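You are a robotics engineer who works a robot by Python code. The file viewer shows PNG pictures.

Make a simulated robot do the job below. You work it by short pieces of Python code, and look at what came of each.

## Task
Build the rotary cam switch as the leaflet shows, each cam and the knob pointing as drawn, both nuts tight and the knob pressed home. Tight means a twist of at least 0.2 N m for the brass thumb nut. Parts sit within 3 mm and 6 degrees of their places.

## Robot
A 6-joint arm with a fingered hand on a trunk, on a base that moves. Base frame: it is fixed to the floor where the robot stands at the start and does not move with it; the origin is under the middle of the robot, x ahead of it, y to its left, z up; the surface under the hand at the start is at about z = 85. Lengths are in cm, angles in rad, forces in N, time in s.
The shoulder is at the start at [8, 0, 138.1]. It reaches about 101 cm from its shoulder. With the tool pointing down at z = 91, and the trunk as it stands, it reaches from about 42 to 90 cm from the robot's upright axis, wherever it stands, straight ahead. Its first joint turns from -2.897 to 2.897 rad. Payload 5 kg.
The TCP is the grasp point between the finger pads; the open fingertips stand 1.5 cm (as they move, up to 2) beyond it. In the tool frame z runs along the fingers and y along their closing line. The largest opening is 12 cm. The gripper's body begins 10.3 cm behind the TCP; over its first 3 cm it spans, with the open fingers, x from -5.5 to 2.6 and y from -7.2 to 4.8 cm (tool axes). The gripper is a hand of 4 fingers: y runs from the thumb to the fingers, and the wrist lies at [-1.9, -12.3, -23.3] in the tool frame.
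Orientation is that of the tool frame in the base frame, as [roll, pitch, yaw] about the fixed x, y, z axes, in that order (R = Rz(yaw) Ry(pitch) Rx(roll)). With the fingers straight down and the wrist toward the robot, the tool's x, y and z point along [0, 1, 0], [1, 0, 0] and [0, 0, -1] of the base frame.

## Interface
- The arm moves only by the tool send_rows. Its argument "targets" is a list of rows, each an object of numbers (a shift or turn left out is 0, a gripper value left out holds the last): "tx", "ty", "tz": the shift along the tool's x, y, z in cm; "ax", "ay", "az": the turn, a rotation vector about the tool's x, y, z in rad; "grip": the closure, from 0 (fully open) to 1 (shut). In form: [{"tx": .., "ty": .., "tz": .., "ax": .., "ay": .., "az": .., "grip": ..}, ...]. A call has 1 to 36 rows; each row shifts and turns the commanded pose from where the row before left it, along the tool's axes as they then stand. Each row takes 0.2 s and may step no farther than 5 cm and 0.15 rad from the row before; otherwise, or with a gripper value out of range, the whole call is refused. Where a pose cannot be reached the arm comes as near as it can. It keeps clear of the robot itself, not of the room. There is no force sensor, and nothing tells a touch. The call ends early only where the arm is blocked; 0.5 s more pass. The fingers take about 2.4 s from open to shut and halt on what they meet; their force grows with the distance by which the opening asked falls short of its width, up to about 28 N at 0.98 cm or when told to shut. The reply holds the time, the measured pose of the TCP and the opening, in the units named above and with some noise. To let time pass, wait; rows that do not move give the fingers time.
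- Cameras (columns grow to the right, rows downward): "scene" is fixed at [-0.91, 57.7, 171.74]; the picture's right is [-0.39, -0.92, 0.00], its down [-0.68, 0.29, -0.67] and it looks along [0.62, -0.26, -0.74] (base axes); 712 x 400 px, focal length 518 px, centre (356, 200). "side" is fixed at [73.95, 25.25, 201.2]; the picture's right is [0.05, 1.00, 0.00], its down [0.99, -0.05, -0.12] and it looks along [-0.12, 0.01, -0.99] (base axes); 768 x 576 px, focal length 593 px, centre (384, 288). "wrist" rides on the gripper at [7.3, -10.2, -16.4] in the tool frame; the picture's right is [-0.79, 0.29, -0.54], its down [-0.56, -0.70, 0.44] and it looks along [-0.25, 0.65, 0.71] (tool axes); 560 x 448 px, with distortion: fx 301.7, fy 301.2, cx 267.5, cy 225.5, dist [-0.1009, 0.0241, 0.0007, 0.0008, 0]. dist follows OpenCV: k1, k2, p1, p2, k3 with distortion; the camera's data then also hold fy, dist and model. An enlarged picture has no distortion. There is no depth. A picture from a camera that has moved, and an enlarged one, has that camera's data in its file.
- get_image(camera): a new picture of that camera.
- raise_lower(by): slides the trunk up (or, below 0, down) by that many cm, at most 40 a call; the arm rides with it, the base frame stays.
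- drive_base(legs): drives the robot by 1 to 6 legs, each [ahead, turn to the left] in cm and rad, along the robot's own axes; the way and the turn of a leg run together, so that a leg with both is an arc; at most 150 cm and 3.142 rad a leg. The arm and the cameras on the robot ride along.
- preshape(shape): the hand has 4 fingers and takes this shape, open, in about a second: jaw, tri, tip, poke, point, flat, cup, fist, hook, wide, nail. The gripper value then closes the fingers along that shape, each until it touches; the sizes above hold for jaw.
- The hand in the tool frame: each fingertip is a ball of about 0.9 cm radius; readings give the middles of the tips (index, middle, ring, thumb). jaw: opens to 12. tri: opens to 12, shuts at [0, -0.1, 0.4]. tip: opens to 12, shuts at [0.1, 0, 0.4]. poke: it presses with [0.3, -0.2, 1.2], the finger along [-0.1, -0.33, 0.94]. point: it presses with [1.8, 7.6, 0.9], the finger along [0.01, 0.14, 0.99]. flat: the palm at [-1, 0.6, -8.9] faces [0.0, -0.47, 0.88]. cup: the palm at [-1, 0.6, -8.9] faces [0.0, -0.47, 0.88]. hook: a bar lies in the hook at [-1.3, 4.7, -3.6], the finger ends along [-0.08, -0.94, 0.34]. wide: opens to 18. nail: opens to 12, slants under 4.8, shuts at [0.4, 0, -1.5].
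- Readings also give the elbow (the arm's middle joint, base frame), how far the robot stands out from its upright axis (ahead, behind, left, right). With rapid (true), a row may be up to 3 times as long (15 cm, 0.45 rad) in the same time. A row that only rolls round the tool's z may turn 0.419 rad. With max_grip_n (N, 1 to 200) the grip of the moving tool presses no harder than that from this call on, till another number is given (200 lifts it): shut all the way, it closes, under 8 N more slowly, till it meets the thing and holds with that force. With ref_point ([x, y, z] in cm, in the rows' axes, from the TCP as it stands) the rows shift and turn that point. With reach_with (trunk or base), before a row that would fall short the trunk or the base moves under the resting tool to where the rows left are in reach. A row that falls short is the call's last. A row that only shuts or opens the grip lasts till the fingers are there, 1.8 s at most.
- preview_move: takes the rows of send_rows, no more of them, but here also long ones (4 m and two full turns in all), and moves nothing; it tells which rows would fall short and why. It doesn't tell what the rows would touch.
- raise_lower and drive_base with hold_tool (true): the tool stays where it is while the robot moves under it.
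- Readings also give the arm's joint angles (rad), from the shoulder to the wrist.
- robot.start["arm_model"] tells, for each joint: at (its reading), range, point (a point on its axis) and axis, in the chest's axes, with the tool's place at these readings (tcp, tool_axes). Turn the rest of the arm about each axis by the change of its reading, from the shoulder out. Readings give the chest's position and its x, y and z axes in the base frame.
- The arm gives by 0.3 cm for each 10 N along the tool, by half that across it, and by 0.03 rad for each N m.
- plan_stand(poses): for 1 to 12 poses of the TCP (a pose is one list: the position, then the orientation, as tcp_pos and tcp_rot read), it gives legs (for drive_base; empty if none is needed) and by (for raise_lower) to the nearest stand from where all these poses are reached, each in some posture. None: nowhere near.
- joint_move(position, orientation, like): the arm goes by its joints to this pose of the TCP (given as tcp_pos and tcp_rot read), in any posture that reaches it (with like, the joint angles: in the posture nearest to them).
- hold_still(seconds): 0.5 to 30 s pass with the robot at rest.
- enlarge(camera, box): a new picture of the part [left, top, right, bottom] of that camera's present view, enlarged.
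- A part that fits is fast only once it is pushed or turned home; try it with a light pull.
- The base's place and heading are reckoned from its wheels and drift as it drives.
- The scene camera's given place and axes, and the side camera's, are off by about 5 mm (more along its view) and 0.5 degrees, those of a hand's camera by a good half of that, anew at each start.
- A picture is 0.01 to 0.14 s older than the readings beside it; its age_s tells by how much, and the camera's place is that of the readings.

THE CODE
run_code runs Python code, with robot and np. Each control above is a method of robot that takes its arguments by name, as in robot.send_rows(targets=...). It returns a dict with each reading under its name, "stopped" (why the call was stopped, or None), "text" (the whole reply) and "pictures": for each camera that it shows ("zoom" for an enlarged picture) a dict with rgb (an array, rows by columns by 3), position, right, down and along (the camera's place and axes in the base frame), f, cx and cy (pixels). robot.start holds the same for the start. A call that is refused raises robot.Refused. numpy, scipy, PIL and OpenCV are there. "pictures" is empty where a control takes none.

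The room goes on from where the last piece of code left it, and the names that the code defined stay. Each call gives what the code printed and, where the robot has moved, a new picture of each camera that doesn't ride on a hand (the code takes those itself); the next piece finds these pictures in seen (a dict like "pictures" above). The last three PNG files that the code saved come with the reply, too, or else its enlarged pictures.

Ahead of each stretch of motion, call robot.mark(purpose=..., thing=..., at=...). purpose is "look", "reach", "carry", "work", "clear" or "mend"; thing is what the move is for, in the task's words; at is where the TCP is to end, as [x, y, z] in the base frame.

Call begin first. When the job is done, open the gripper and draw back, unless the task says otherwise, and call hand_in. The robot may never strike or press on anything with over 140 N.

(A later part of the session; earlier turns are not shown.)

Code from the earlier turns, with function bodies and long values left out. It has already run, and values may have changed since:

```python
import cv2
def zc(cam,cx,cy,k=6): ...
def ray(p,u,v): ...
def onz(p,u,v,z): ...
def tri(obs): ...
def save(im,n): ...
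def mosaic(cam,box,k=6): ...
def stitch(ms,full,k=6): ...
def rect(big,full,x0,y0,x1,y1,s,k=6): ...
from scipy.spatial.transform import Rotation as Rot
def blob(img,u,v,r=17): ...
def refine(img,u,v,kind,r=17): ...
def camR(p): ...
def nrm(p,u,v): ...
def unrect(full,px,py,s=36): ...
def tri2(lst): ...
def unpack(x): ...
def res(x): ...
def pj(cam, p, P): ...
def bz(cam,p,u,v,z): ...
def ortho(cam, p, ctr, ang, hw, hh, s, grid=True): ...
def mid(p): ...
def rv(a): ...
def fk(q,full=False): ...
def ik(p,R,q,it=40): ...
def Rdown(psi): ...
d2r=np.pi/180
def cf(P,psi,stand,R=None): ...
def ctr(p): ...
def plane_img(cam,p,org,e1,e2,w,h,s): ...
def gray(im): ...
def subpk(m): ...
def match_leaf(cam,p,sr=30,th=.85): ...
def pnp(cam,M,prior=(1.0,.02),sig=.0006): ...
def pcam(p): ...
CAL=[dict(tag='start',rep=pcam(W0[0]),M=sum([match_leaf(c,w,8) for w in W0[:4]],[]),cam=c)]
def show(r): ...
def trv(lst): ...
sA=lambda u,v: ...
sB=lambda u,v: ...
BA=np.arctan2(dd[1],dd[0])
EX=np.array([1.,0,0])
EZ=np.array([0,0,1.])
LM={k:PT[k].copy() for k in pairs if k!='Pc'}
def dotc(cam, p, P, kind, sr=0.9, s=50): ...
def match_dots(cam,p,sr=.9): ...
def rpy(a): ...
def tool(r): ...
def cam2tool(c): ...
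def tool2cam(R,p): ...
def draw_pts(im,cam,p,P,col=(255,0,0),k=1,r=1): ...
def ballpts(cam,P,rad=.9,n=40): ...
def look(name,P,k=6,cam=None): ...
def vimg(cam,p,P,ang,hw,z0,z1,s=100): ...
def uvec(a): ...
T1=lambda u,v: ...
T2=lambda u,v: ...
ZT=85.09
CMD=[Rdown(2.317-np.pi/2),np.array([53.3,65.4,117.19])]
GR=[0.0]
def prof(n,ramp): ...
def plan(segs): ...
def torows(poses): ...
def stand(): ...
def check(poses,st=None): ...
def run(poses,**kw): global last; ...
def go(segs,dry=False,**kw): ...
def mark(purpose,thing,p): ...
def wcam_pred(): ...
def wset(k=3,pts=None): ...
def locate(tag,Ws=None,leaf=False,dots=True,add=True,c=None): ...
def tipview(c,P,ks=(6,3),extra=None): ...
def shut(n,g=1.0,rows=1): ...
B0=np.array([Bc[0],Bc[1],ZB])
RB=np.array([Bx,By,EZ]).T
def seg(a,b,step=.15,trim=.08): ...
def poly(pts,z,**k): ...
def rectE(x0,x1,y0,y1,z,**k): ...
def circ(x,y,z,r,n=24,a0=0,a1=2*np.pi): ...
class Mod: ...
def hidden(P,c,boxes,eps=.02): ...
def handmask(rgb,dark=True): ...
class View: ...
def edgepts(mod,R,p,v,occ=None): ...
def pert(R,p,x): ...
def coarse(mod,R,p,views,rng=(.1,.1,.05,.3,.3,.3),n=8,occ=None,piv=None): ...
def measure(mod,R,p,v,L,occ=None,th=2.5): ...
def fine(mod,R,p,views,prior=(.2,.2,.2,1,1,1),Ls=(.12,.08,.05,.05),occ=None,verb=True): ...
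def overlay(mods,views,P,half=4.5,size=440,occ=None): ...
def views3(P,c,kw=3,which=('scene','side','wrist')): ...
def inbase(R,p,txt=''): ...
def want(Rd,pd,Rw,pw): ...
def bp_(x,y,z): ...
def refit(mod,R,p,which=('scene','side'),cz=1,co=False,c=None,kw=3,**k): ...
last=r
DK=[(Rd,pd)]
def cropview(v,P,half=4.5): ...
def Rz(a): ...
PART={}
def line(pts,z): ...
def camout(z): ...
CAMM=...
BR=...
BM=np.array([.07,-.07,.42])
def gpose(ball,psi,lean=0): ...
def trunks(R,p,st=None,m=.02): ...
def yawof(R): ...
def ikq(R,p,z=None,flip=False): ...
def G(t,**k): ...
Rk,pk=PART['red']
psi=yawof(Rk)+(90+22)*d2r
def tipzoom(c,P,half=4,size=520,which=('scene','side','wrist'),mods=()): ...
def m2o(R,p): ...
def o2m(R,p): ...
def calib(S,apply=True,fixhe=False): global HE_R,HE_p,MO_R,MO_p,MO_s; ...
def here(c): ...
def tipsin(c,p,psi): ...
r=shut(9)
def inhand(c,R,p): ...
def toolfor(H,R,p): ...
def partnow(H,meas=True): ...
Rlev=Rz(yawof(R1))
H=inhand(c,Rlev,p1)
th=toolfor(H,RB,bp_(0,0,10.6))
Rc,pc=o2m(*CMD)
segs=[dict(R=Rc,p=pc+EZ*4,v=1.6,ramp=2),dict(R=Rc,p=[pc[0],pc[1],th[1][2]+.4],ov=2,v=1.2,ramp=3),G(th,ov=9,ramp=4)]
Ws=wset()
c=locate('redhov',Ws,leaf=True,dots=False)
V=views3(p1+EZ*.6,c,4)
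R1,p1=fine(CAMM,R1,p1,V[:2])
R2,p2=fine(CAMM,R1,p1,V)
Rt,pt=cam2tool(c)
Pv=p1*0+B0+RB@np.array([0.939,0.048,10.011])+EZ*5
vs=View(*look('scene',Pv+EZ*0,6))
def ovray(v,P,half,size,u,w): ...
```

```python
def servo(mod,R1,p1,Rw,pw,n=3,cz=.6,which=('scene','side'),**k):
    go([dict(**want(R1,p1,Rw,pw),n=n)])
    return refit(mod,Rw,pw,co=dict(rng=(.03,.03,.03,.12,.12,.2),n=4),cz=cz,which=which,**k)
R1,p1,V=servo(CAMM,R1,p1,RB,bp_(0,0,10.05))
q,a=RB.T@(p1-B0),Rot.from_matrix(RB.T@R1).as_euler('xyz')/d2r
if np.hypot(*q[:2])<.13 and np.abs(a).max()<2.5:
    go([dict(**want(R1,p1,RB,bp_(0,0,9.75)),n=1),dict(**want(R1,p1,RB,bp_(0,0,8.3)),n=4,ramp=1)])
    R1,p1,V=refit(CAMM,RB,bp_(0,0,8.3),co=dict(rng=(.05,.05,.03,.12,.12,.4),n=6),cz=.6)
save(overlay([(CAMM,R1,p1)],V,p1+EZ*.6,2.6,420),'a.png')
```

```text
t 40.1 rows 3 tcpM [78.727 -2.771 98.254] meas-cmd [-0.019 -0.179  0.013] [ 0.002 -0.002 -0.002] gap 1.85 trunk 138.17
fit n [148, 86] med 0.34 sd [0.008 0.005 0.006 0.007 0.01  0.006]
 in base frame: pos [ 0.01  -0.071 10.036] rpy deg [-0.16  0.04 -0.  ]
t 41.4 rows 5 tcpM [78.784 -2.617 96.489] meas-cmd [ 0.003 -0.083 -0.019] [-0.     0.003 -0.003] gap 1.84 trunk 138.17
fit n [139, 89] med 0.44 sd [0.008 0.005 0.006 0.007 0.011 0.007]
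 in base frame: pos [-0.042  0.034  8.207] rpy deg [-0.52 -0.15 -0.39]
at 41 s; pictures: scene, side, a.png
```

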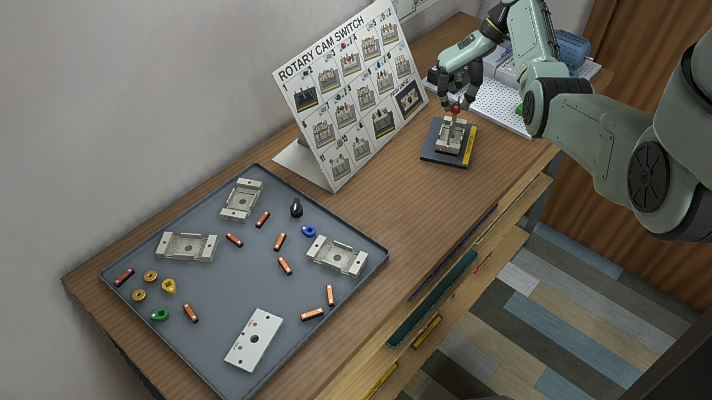

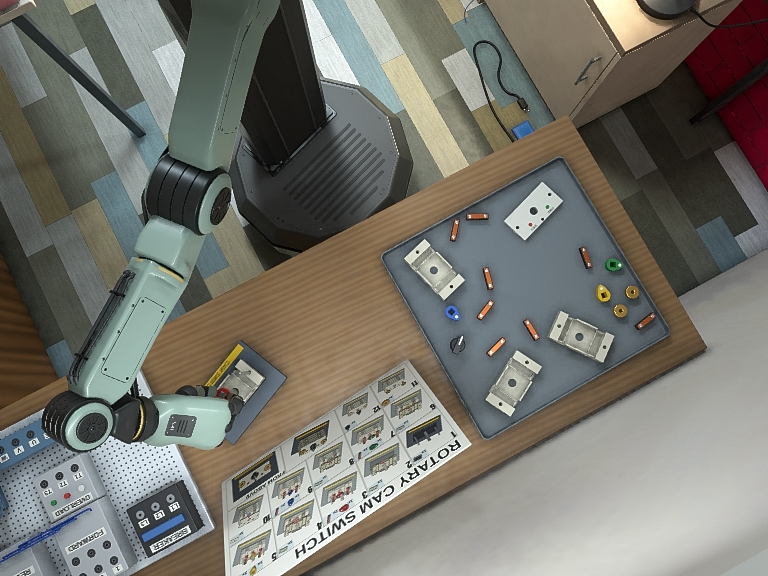

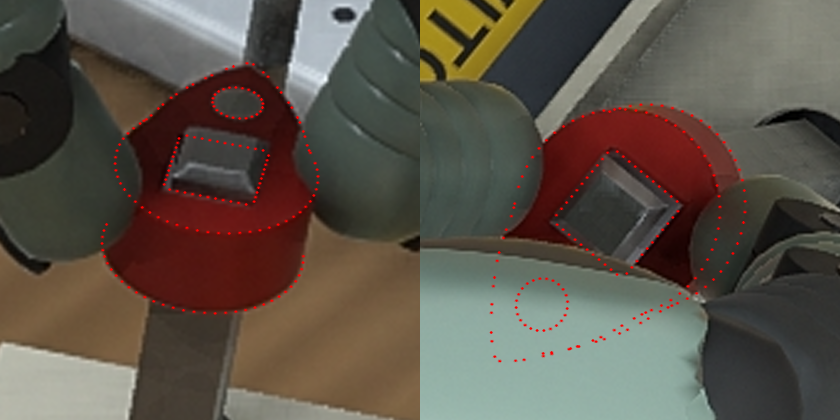

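```python
def trunk(by,hold=False):
    global last
    r=robot.raise_lower(by=by,hold_tool=True) if hold else robot.raise_lower(by=by);last=r
    if not hold:CMD[1]=CMD[1]+EZ*by
    R,p=tool(r);print('t',r['t'],'trunk',r['chest position'],'meas-cmd',p-CMD[1],Rot.from_matrix(R@CMD[0].T).as_rotvec(),r['stopped'])
    if r['stopped']:print(r['text']);raise RuntimeError
    return r
trunk(-5.0)
R1,p1,V=refit(CAMM,RB,bp_(0,0,3.2),co=dict(rng=(.05,.05,.03,.12,.12,.4),n=6),cz=.6);print(last['fingertips'])
save(overlay([(CAMM,R1,p1)],V,p1+EZ*3,6.5,600),'a.png')
```

```text
t 42.6 trunk [10.11, 8.21, 132.96] meas-cmd [-0.007 -0.053  0.121] [-0.001  0.001 -0.003] None
fit n [103, 74] med 0.57 sd [0.011 0.007 0.012 0.008 0.014 0.01 ]
 in base frame: pos [-0.006  0.042  3.288] rpy deg [ 0.46  0.12 -0.79]
[[0.2, 1.77, 0.46], [-1.18, -0.21, -6.97], [-3.31, -0.49, -7.82], [0.08, -1.95, 0.45]]
at 43 s; pictures: scene, side, a.png
```

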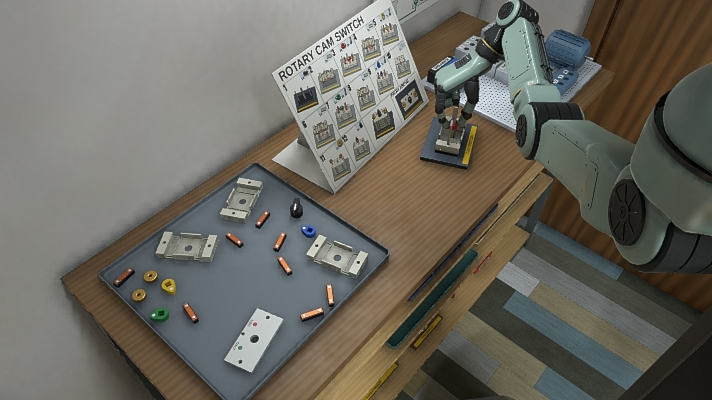

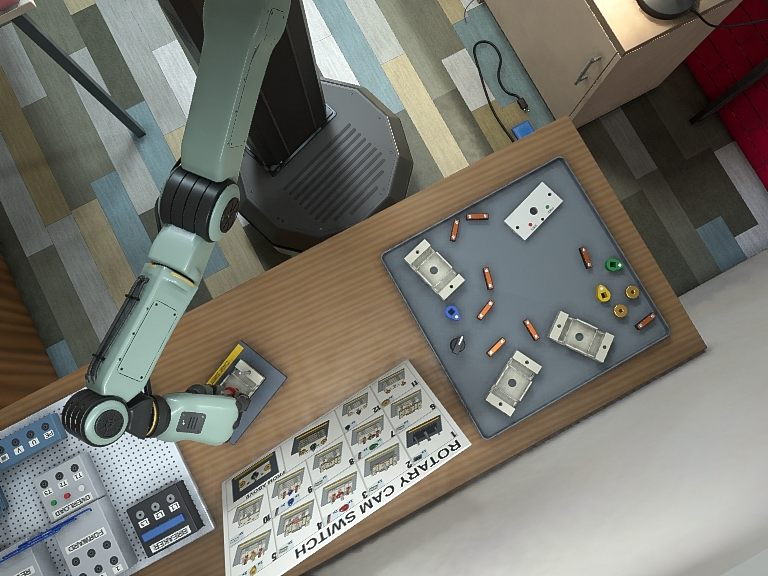

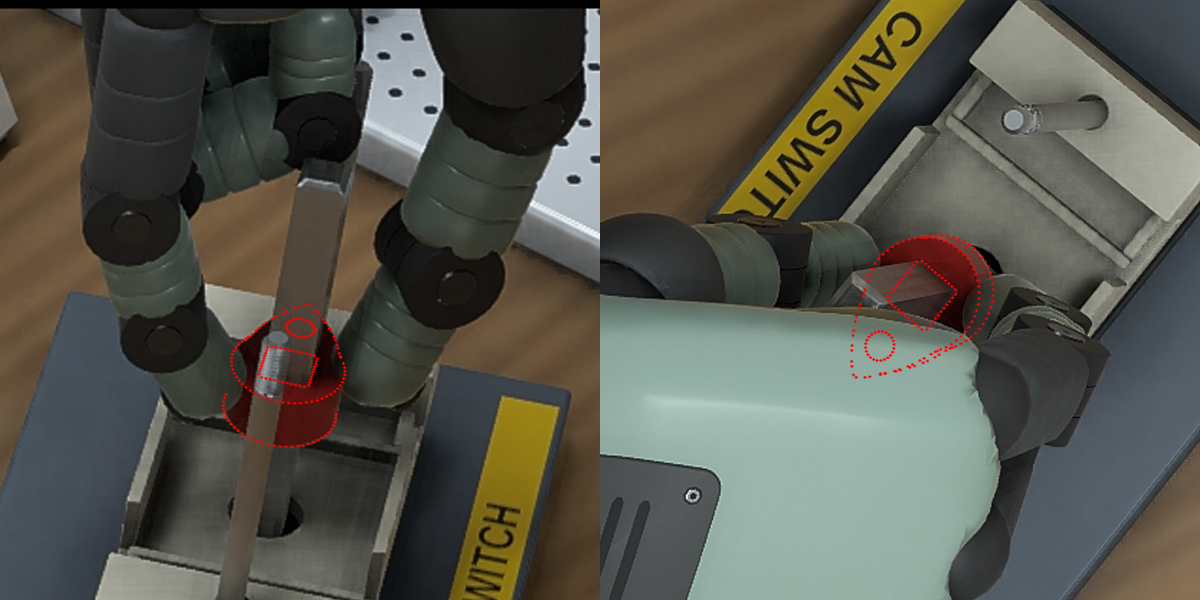

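```python
mark('clear','red cam',o2m(*CMD)[1]+EZ*6)
run([(CMD[0],CMD[1],.72)]);print(last['fingertips'])
for nm,x,psi_,ln_ in [('R',3.03,49,25),('R',3.03,49,22),('Lflip',-3.03,-131,25)]:
    print(nm,ln_,[(z,trunks(*gpose(bp_(x,0,z),psi_*d2r,ln_*d2r),m=-.05),trunks(*gpose(bp_(x,0,z),psi_*d2r,ln_*d2r))) for z in(11.5,3.3,1.5)])
for i in range(1,9):
    R,p=PART['B%d'%i];a=yawof(R);t=gpose(p+EZ,a,25*d2r);Ro,po=m2o(*t)
    print(i,round(a/d2r),trunks(*t),trunks(*gpose(p+EZ*7,a,25*d2r)),[cf(po,0,(*stand()[:3],z),Ro).get('E') for z in(124,130)])
R1,p1,V=refit(CAMM,RB,bp_(0,0,.4),co=dict(rng=(.02,.02,.03,.05,.05,.2),n=3),cz=.6)
save(overlay([(CAMM,R1,p1)],V,p1+EZ*1,4,420),'a.png')
```

```text
t 44.3 rows 1 tcpM [78.632 -2.63  91.461] meas-cmd [-0.147 -0.103 -0.029] [-0.001  0.001 -0.003] gap 3.28 trunk 132.96
[[0.06, 2.57, 0.54], [-1.08, -0.37, -5.63], [-3.23, -0.88, -6.6], [-0.02, -2.7, 0.48]]
R 25 [(11.5, (103, 137), (122, 133)), (3.3, (100, 129), (113, 125)), (1.5, (100, 127), (112, 123))]
R 22 [(11.5, (100, 142), (124, 138)), (3.3, (107, 134), (115, 130)), (1.5, (105, 132), (114, 128))]
Lflip 25 [(11.5, (141, 156), (145, 156)), (3.3, (132, 156), (137, 156)), (1.5, (131, 156), (135, 156))]
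1 89 (132, 156) (138, 156) [array([32.427, 21.017, 87.278]), array([29.795, 19.833, 91.997])]
2 -15 (123, 156) (129, 156) [array([17.13 , 14.83 , 83.128]), array([13.783, 11.279, 89.222])]
3 10 (113, 156) (119, 156) [array([26.274, 19.572, 84.857]), array([23.086, 17.727, 89.924])]
4 -41 (115, 156) (121, 156) [array([28.161, 25.413, 86.768]), array([25.99 , 23.311, 91.536])]
5 -48 (111, 156) (117, 156) [array([32.985, 28.623, 89.948]), array([31.279, 27.117, 94.538])]
6 27 (100, 156) (105, 156) [array([36.881, 24.177, 90.451]), array([34.933, 23.193, 95.029])]
7 15 (104, 156) (110, 156) [array([28.74 , 29.115, 88.352]), array([27.078, 27.096, 93.002])]
8 -56 None None [None, None]
fit n [104, 93] med 0.43 sd [0.007 0.006 0.012 0.007 0.008 0.01 ]
 in base frame: pos [ 0.048 -0.001  0.415] rpy deg [-1.49 -0.85  0.76]
at 44 s; pictures: scene, side, a.png
```

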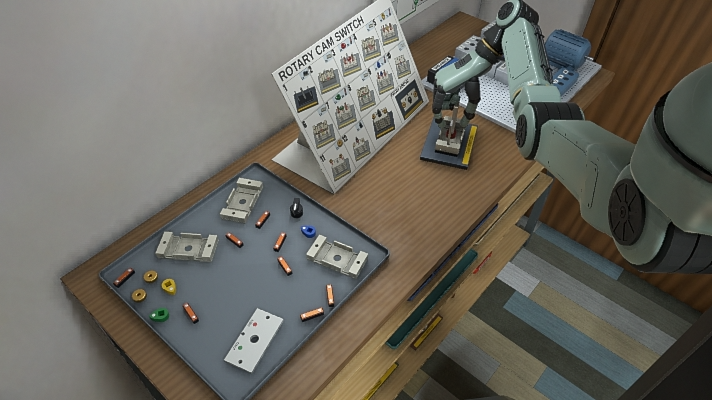

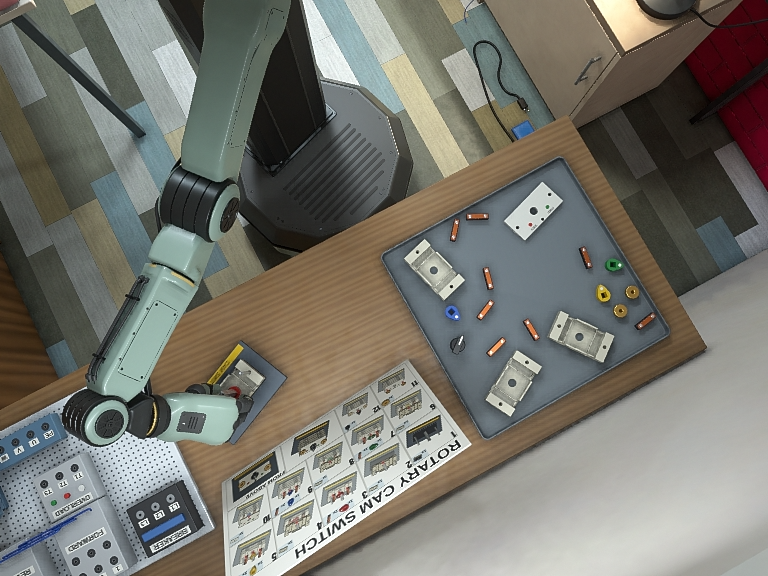

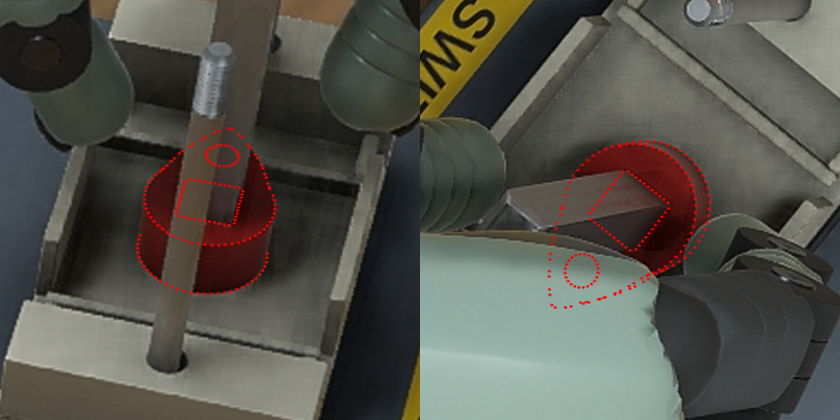

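```python
def ballnow():
    R,p=o2m(*CMD);return p+R@BM
def bridge_goal(n,flip,ln,dx):
    R,p=PART[n];a=yawof(R)+(np.pi if flip else 0);return p+EZ*.92+uvec(a+np.pi/2)*dx,a,ln*d2r
ball,psi,ln=bridge_goal('B6',0,25,.2)
b0=ballnow();mark('reach','contact bridge',gpose(ball,psi,ln)[1])
segs=[dict(p=o2m(*CMD)[1]+EZ*3,v=1.5,ramp=1.5),G(gpose(b0+EZ*7.6,52*d2r,20*d2r),ov=2,v=2,ramp=1.5),G(gpose(ball+EZ*11,psi,ln),g=.52,ramp=4,ov=1),G(gpose(ball+EZ*2.0,psi,ln),ov=4,v=2.5)]
P=go(segs,dry=True)
print([ (RB.T@(o2m(R,p)[1]+R@BM-B0)).round(1).tolist() for R,p,g in P[:11]])
```

```text
rows 28 margin,elbow (np.float64(0.028196647184408175), np.float64(97.79918464769077)) max step 3.8471893422189716 0.09962543030046782
[[0.1, 0.2, 4.4], [0.1, 0.2, 5.5], [0.1, 0.2, 7.1], [0.1, 0.2, 8.7], [0.1, 0.2, 10.0], [0.1, 0.2, 11.2], [-0.2, 0.5, 11.6], [-1.3, 1.4, 11.6], [-3.2, 3.0, 11.5], [-5.8, 5.1, 11.4], [-8.8, 7.6, 11.3]]
at 44 s; pictures: none, as the robot has not moved
```

```python
go(segs);print(last['fingertips'])
def verr(c):
    Rt,pt=cam2tool(c);Rc,pc=o2m(*CMD);return pt+Rt@BM-pc-Rc@BM
c=locate('B6pre');err=verr(c);print('err',err)
Rk,pk=PART['B6'];save(tipzoom(c,ball+EZ*1.2,mods=[(BR,Rk,pk)],half=4.5,size=480),'a.png')
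```

```text
t 50.4 rows 28 tcpM [69.383 54.517 88.415] meas-cmd [0.115 0.054 0.053] [ 0.003 -0.003 -0.   ] gap 5.63 trunk 132.96
[[-0.03, 3.71, 0.55], [-1.08, -0.37, -5.63], [-3.32, -0.82, -6.51], [-0.01, -3.86, 0.44]]
B6pre 7 err px 0.14 tool(vision)-cmd [ 0.005 -0.006  0.25 ] [ 0.001 -0.007 -0.002]
err [ 0.008 -0.005  0.25 ]
at 50 s; pictures: scene, side, a.png
```

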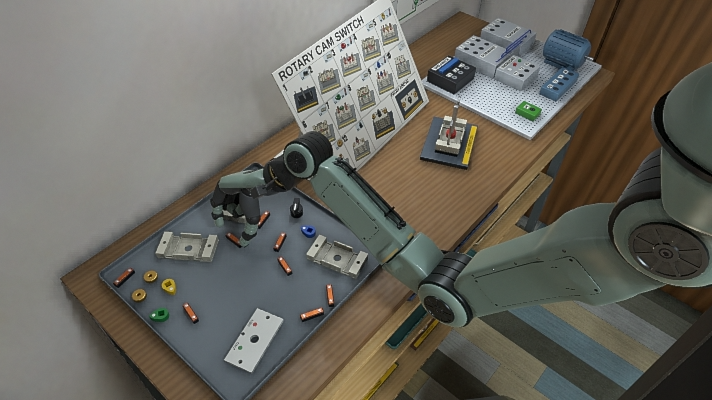

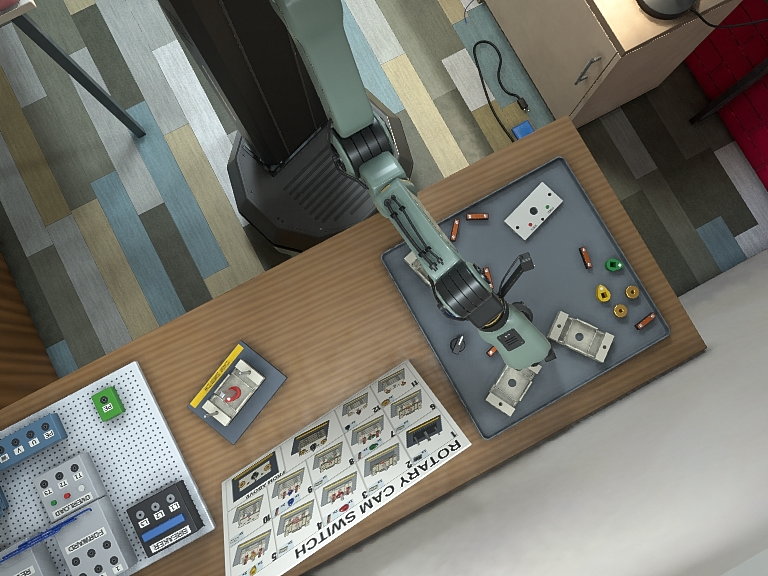

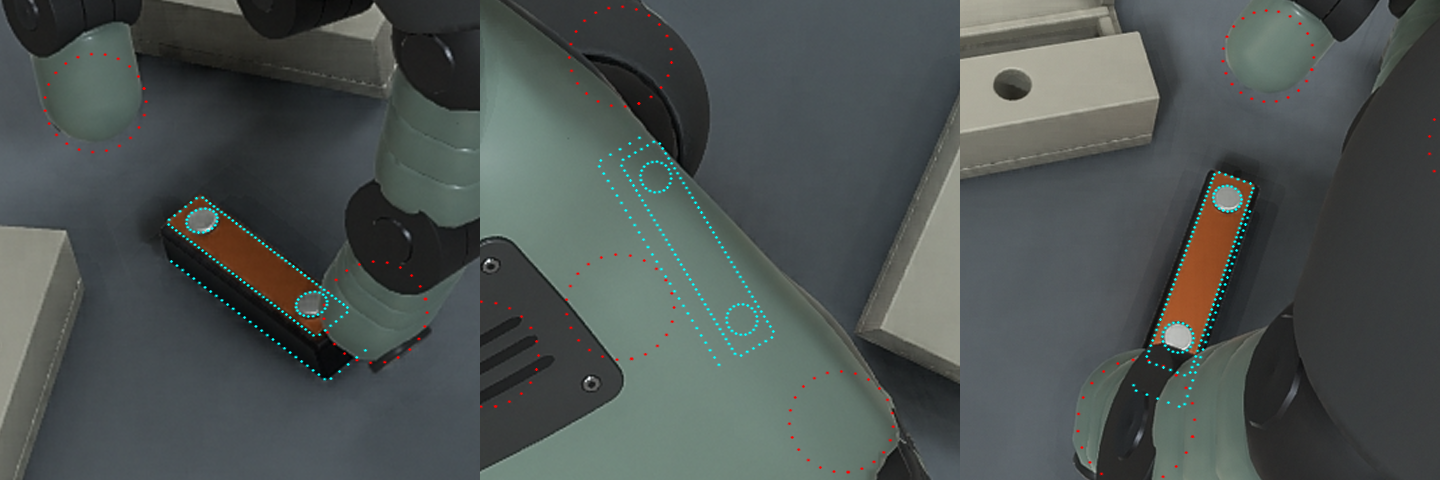

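```python
BM=np.array([.02,-.07,.49]);err=verr(c)
Rg,pg=gpose(ball,psi,ln)
go([dict(R=Rg,p=pg-err,v=1.2,ramp=2)])
r=shut(7);print(r['fingertips'])
for k in('B6a','B6b'):LM.pop(k)
c=locate('B6grip',add=False);tipsin(c,pk,psi)
V=views3(pk+EZ,c,3,('scene','wrist'));R1,p1=fine(BR,Rk,pk,V,prior=(.1,.1,.1,.3,.3,.2),Ls=(.2,.15,.1,.05,.05));print(p1-pk,Rot.from_matrix(Rk.T@R1).as_rotvec()/d2r)
save(overlay([(BR,R1,p1)],V,pk+EZ,4,480),'a.png')
```

```text
t 51.3 rows 4 tcpM [69.545 54.402 86.377] meas-cmd [ 0.29  -0.082  0.181] [ 0.002 -0.001  0.001] gap 5.65 trunk 132.96
t 53.0 rows 1 tcpM [69.535 54.382 86.357] meas-cmd [ 0.28  -0.102  0.161] [ 0.003 -0.003 -0.   ] gap 3.94 trunk 132.96
[[0.13, 2.72, 0.46], [-1.14, -0.35, -6.36], [-3.26, -0.85, -7.23], [0.09, -3.25, 0.28]]
B6grip 5 err px 0.09 tool(vision)-cmd [ 0.037 -0.041  0.306] [ 0.    -0.005 -0.001]
tips rel [ 0.238  2.801  1.062  0.134 -3.17   1.18 ]
fit n [128, 132] med 0.32 sd [0.004 0.005 0.002 0.009 0.005 0.009]
[-0.234 -0.017  0.083] [ 3.719 -0.153  0.921]
at 53 s; pictures: scene, side, a.png
```

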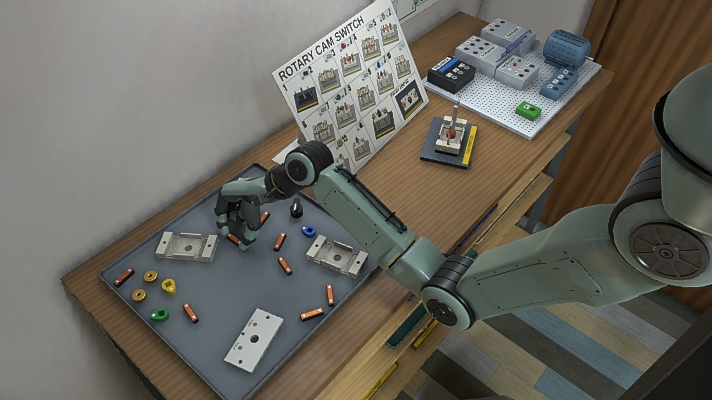

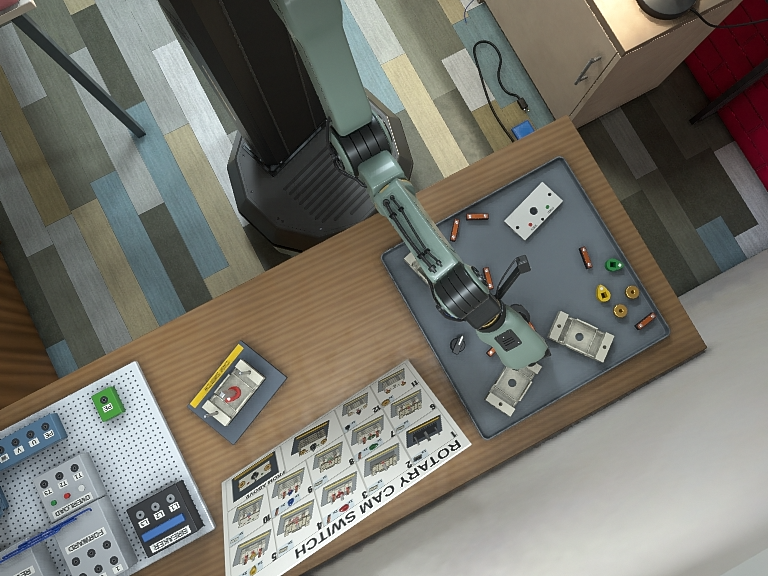

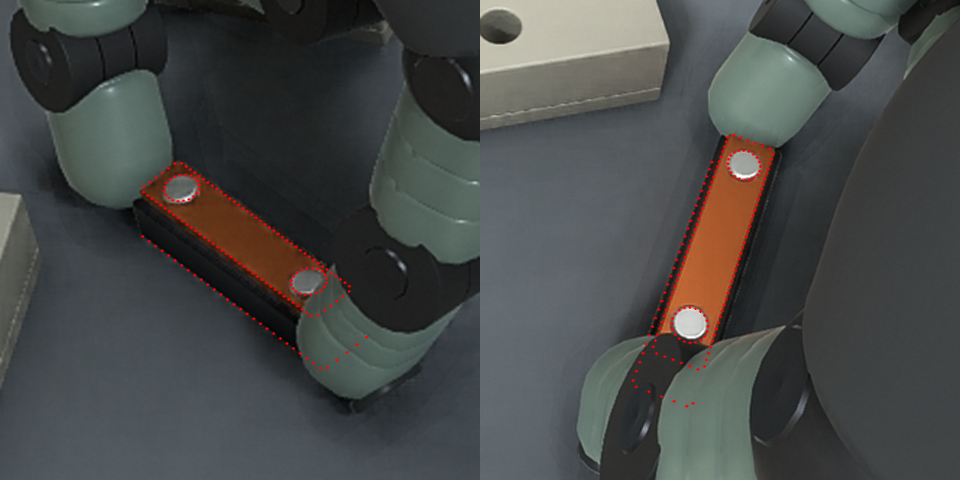

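```python
H=inhand(c,R1,p1);print(H[1])
Rdk,pdk=DK[0]
def pocket(k,side,z=0,dx=0):
    Rdk,pdk=DK[k];return pdk+Rdk@np.array([side*(3.3+dx),0,.4])+EZ*z
def RBR(flip=0,roll=0):return Rz(BA+np.pi/2+np.pi*flip)@rv(EX*roll*d2r)
th=toolfor(H,RBR(0,2.5),pocket(0,1,10.0,-.05));Rc,pc=o2m(*CMD);print(trunks(*th))
mark('carry','contact bridge',th[1]-EZ*9.7)
segs=[dict(R=Rc,p=pc+EZ*4,v=1.6,ramp=2),dict(R=Rc,p=[pc[0],pc[1],th[1][2]+.3],ov=2,v=1.8,ramp=3),G(th,ov=6,ramp=4)]
P=go(segs,dry=True)
print([ (RB.T@(o2m(R,p)[1]+R@BM-B0)).round(1).tolist() for R,p,g in P[::2]])
go(segs)
R1,p1=partnow(H,False);R1,p1,V=refit(BR,R1,p1,co=dict(rng=(.06,.06,.05,.2,.2,.25),n=6),cz=.6);print(Rot.from_matrix(RBR().T@R1).as_euler('xyz')/d2r,last['fingertips'])
save(overlay([(BR,R1,p1)],V,p1+EZ*1,4.5,480),'a.png')
```

```text
[-0.412 -0.301  1.272]
(122, 136)
rows 25 margin,elbow (np.float64(0.08033965524516318), np.float64(97.51054858878665)) max step 3.8541148568490673 0.022887246757941467
[[-44.6, 37.1, -1.0], [-44.6, 37.1, 1.4], [-44.6, 37.1, 3.9], [-43.1, 36.0, 7.1], [-38.6, 32.5, 10.4], [-32.6, 27.9, 11.5], [-26.7, 23.3, 11.5], [-20.7, 18.6, 11.4], [-14.7, 14.0, 11.4], [-8.8, 9.4, 11.4], [-2.8, 4.8, 11.3], [1.7, 1.3, 11.3], [3.2, 0.2, 11.3]]
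t 58.6 rows 25 tcpM [81.051 -4.676 98.622] meas-cmd [-0.033 -0.042 -0.173] [ 0.001  0.001 -0.001] gap 0.01 trunk 132.96
fit n [39, 31] med 0.74 sd [0.014 0.013 0.006 0.016 0.019 0.014]
 in base frame: pos [ 3.26  -0.894 10.446] rpy deg [ 1.59  0.38 89.13]
[ 1.59   0.384 -0.867] [[0.28, 0.5, 0.47], [-1.21, -0.39, -6.01], [-3.25, -0.72, -6.94], [-0.13, -0.97, 0.32]]
at 59 s; pictures: scene, side, a.png
```

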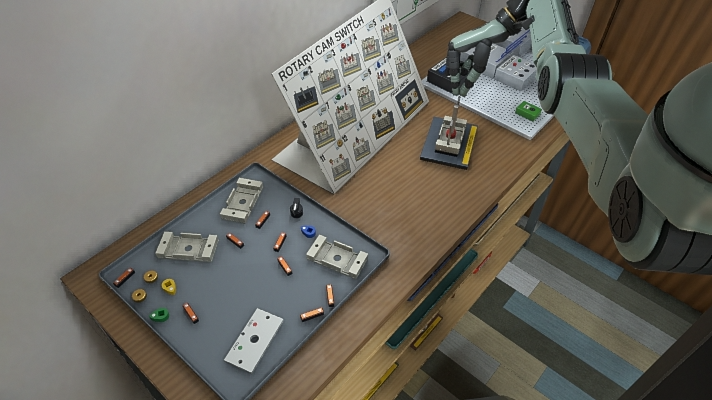

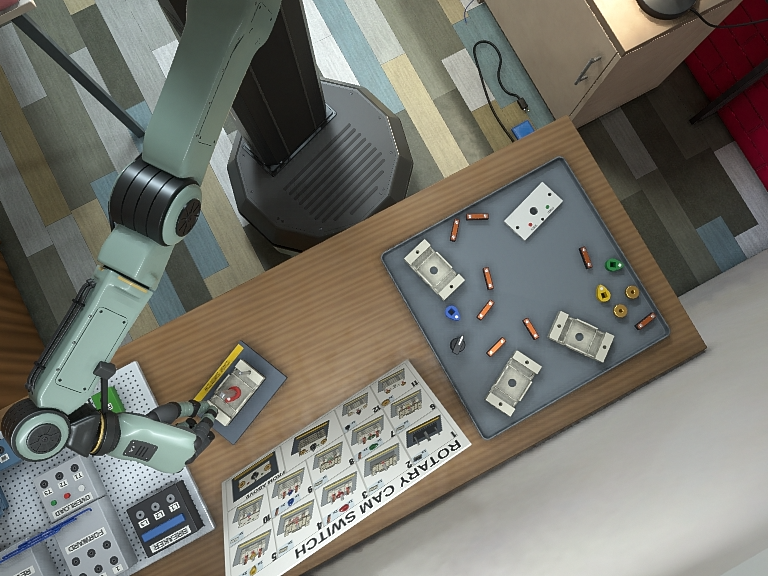

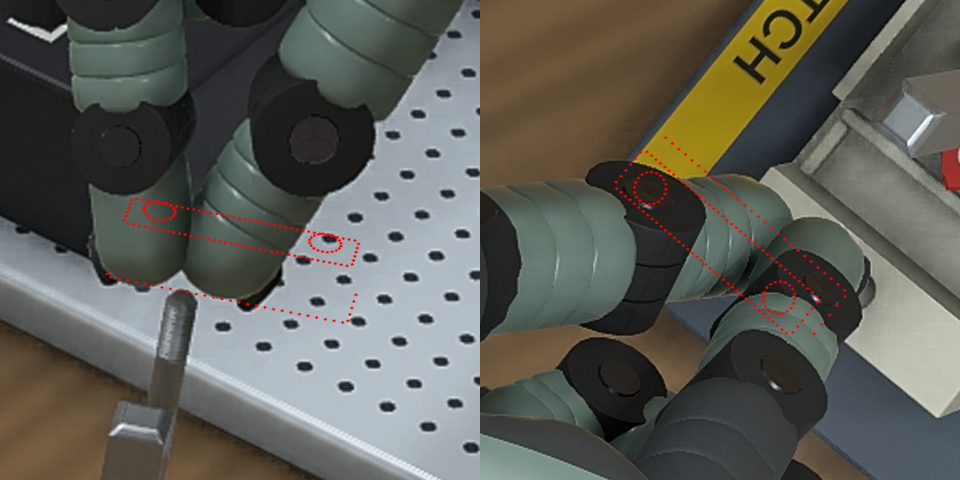

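```python
Rk,pk=PART['B6'];V=views3(pk,None,3,('scene','side'))
R1,p1=coarse(BR,Rk,pk,V,rng=(.001,.001,.15,.4,.4,.01),n=12);R1,p1=fine(BR,R1,p1,V,prior=(.003,.003,.2,1,1,.02));print(p1-pk,Rot.from_matrix(Rk.T@R1).as_rotvec()/d2r)
save(overlay([(BR,R1,p1)],V,pk+EZ*.5,4,400),'a.png')
```

```text
fit n [163, 163] med 0.63 sd [0.003 0.003 0.002 0.006 0.005 0.007]
[-0.18  -0.085  0.021] [0.048 0.05  0.133]
at 59 s; pictures: a.png
```

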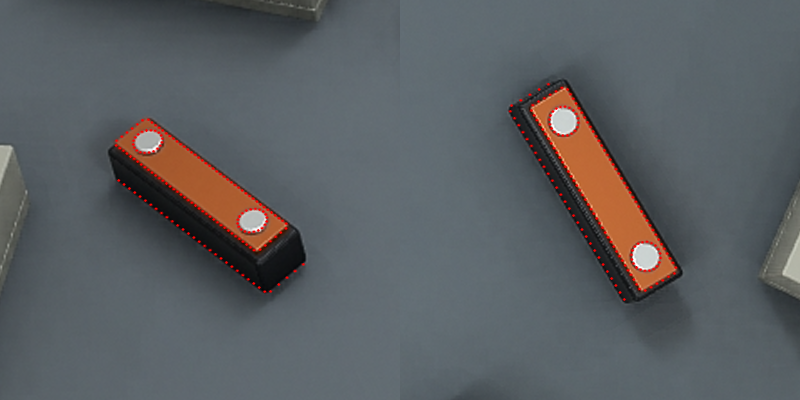

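```python
p1[2]=ZT;PART['B6']=(Rz(yawof(R1)),p1)
mark('mend','contact bridge',pk+EZ*3)
r=robot.preshape(shape='nail');last=r;GR[0]=0;print(r['fingertips'],r['finger_gap'])
r=run([(CMD[0],CMD[1],.61)]);print(r['fingertips'])
c=locate('nailshape',leaf=True,dots=False)
save(tipzoom(c,ballnow()+CMD[0][:,2]*-3.5,half=6.5,size=750,which=('scene','side')),'a.png');save(tipzoom(c,ballnow()+CMD[0][:,2]*-1,half=4.5,size=600,which=('wrist',)),'b.png');Pv=ballnow()+CMD[0][:,2]*-3.5
```

```text
[[-0.08, 6.56, 0.44], [-1.01, -0.59, -5.61], [-3.31, -0.87, -6.6], [0.04, -6.82, 0.42]] 11.41
t 61.9 rows 1 tcpM [81.031 -4.687 98.632] meas-cmd [-0.053 -0.052 -0.163] [ 0.    -0.001 -0.001] gap 5.13 trunk 132.96
[[0.19, 3.28, -1.14], [-1.13, -0.47, -5.68], [-3.3, -0.83, -6.69], [0.28, -3.21, -1.71]]
nailshape 104 err px 0.07 tool(vision)-cmd [-0.224  0.124 -0.074] [ 0.004 -0.002  0.   ]
at 62 s; pictures: scene, side, a.png, b.png
```

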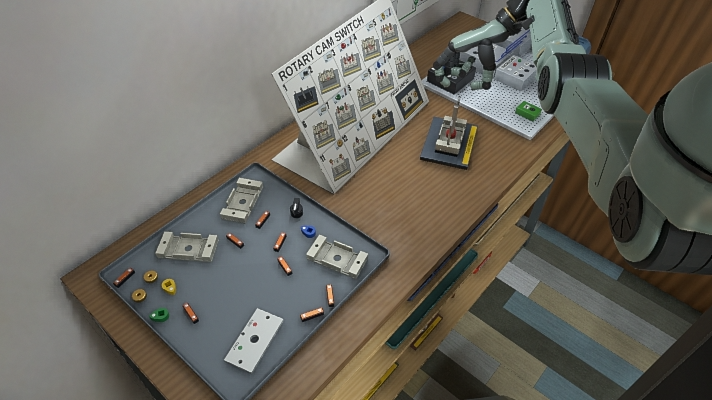

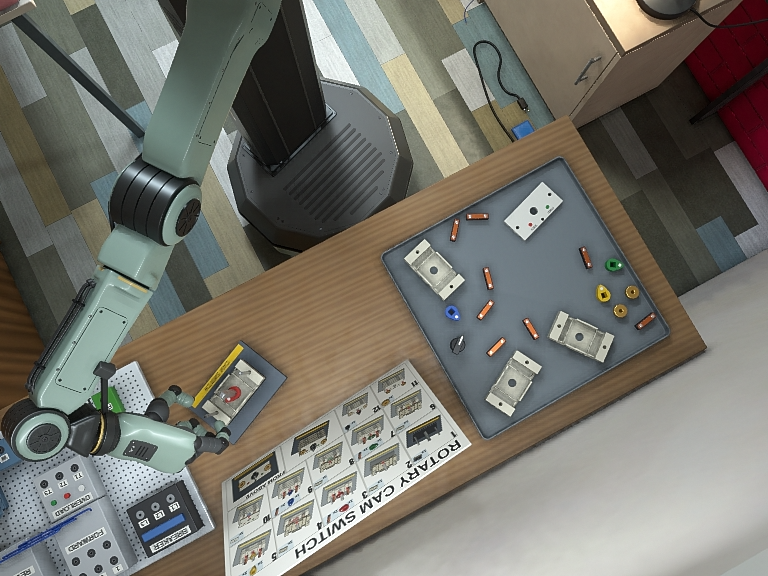

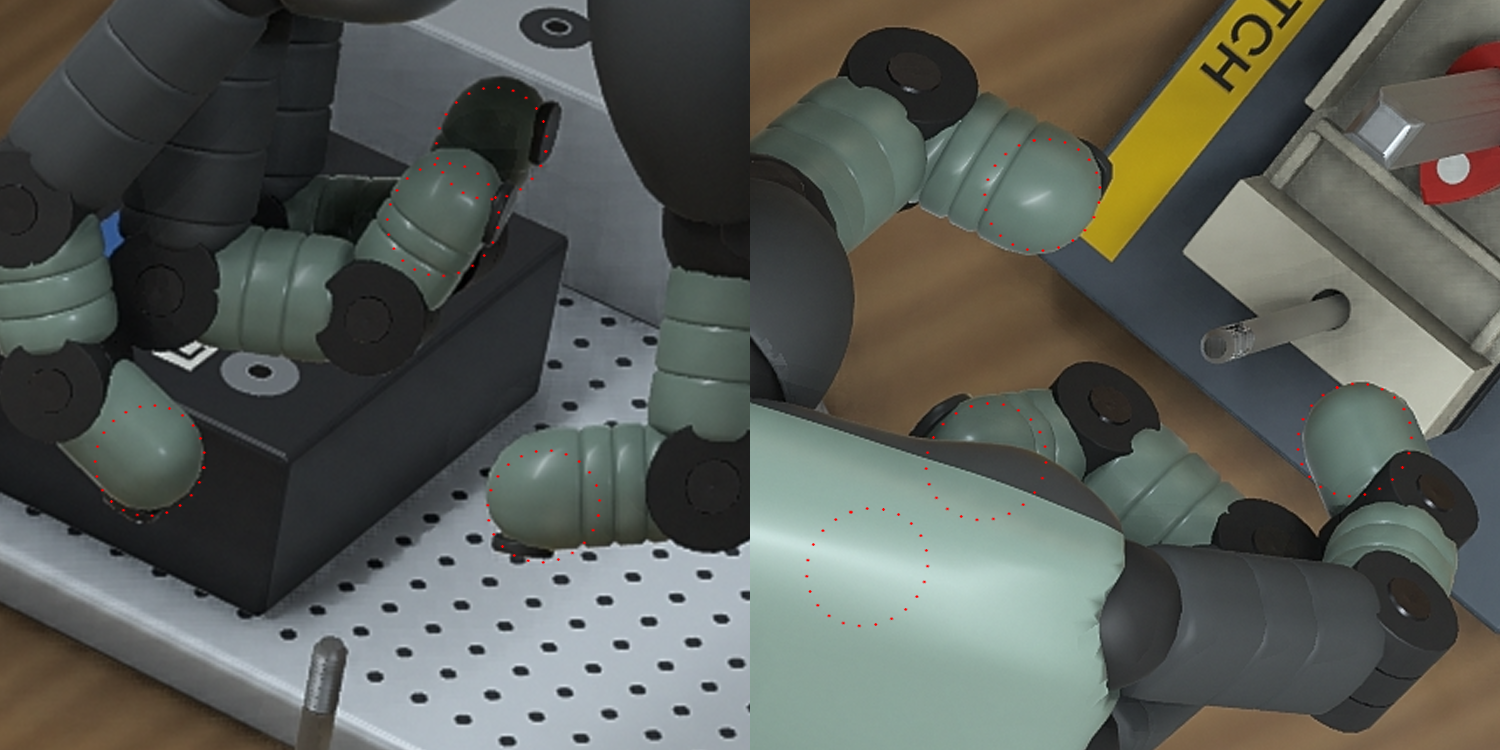

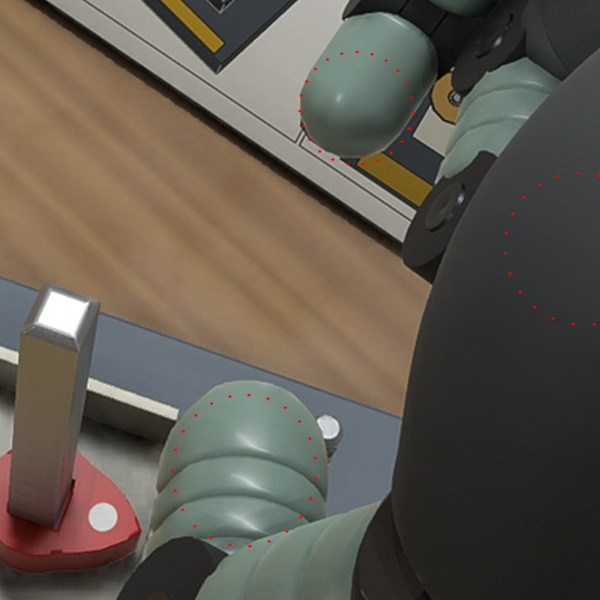

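```python
ball,psi,ln=bridge_goal('B6',0,25,.15)
segs=[G(gpose(ball+EZ*12.5,psi,ln),g=.66,ramp=4),G(gpose(ball+EZ*4,psi,ln),ov=4,v=2.5)]
go(segs);print(last['fingertips'])
c=locate('B6pre2')
save(tipzoom(c,ballnow()+CMD[0][:,2]*-2.5,half=5.5,size=650,which=('scene','wrist')),'a.png')
```

```text
t 66.6 rows 21 tcpM [69.166 54.339 90.521] meas-cmd [ 0.06  -0.007  0.076] [0.004 0.003 0.001] gap 4.23 trunk 132.96
[[0.28, 3.01, -1.38], [-1.1, -0.38, -5.51], [-3.26, -0.78, -6.54], [0.23, -3.1, -1.59]]
B6pre2 7 err px 0.09 tool(vision)-cmd [-0.12   0.02   0.234] [ 0.005 -0.001  0.002]
at 67 s; pictures: scene, side, a.png
```

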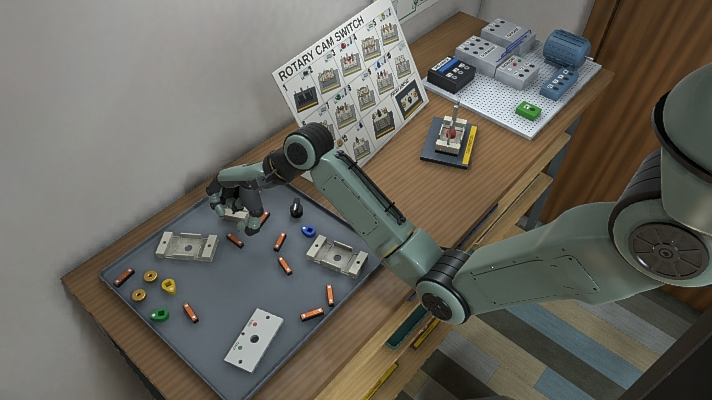

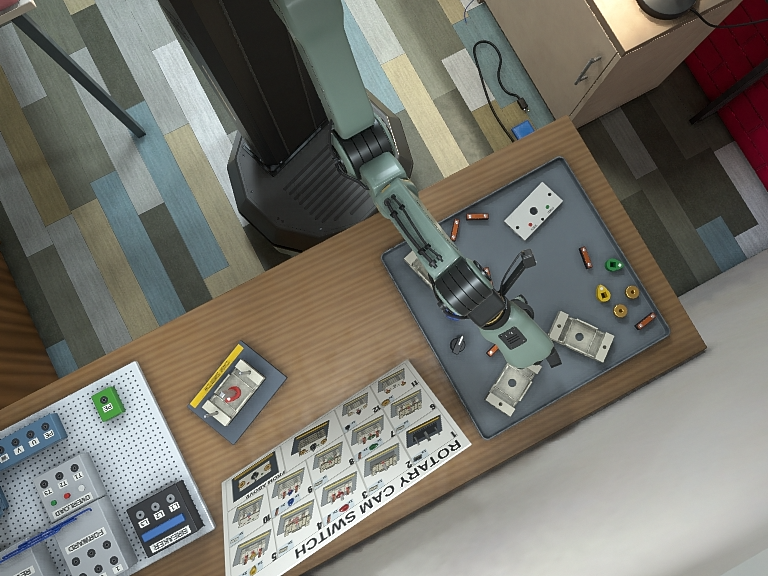

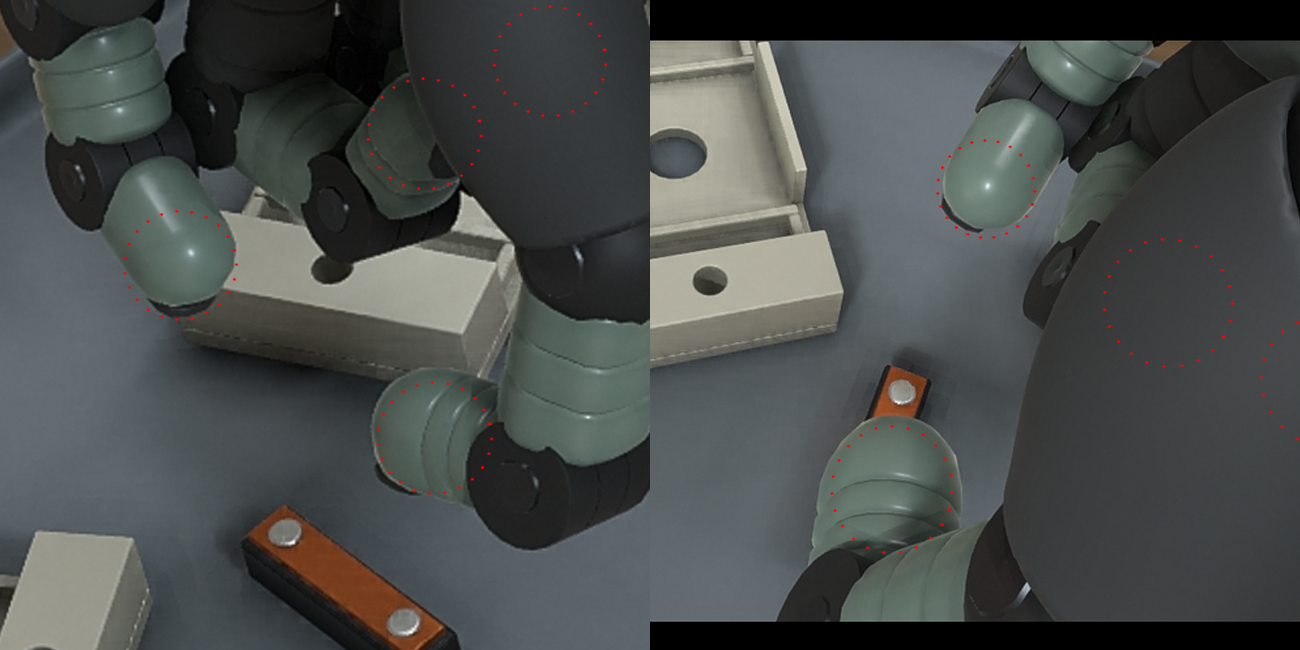

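```python
HE_p=np.array([7.18,-10.2,-16.26]);calib([s for s in CAL[1:] if s['tag']!='D2grip'],fixhe=True)
r=robot.preshape(shape='tip');last=r;GR[0]=0
Rk,pk=PART['B6'];ball=pk+EZ*.88+uvec(psi+np.pi/2)*.12
err=verr(c);print(err);Rg,pg=gpose(ball,psi,ln)
run([(CMD[0],CMD[1],.52)])
go([dict(R=Rg,p=pg-err,v=1.5,ramp=2)])
c=locate('B6at',add=False);tipsin(c,pk,psi);print(verr(c)-err,last['fingertips'])
save(tipzoom(c,ball,mods=[(BR,Rk,pk)],half=4.5,size=560,which=('scene','wrist')),'a.png')
```

```text
tray [ 0.    -0.001 -0.     0.022  0.01   0.05 ] 0.29
D2pre [-0.003  0.003 -0.003  0.023  0.058 -0.131] 0.41
hov1 [ 0.001 -0.     0.004 -0.007  0.013 -0.065] 0.29
tipshape [ 0.001  0.    -0.     0.067 -0.08  -0.008] 0.31
redpre [-0.001  0.    -0.001 -0.085  0.011 -0.102] 0.45
redat [-0.001  0.    -0.001 -0.058 -0.089  0.017] 0.39
redhov [0.    0.    0.001 0.031 0.007 0.081] 0.24
B6pre [-0.    -0.    -0.001  0.045 -0.076  0.023] 0.44
nailshape [ 0.004 -0.     0.    -0.035  0.083  0.005] 0.22
B6pre2 [ 0.001 -0.002  0.001 -0.027  0.008  0.02 ] 0.33
frame [ 0.002 -0.     0.014] [ 0.788  0.04  -0.477] 1.0019340692406198 he [ 0.  0.  0. -0.  0. -0.] sd [0.001 0.    0.    0.    0.003 0.002 0.002]
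[-0.003 -0.01   0.144]
t 69.8 rows 1 tcpM [69.06  54.337 90.812] meas-cmd [0.05  0.003 0.056] [0.004 0.003 0.001] gap 5.68 trunk 132.96
t 71.3 rows 5 tcpM [69.193 54.318 86.594] meas-cmd [ 0.071 -0.011  0.332] [0.007 0.003 0.003] gap 5.74 trunk 133.15
B6at 5 err px 0.06 tool(vision)-cmd [ 0.081 -0.071  0.398] [0.004 0.003 0.002]
tips rel [ 0.036  3.916  1.133  0.094 -3.804  1.216]
[ 0.083 -0.06   0.255] [[0.02, 3.8, 0.49], [-1.1, -0.41, -5.48], [-3.31, -0.75, -6.58], [0.12, -3.92, 0.45]]
at 71 s; pictures: scene, side, a.png
```

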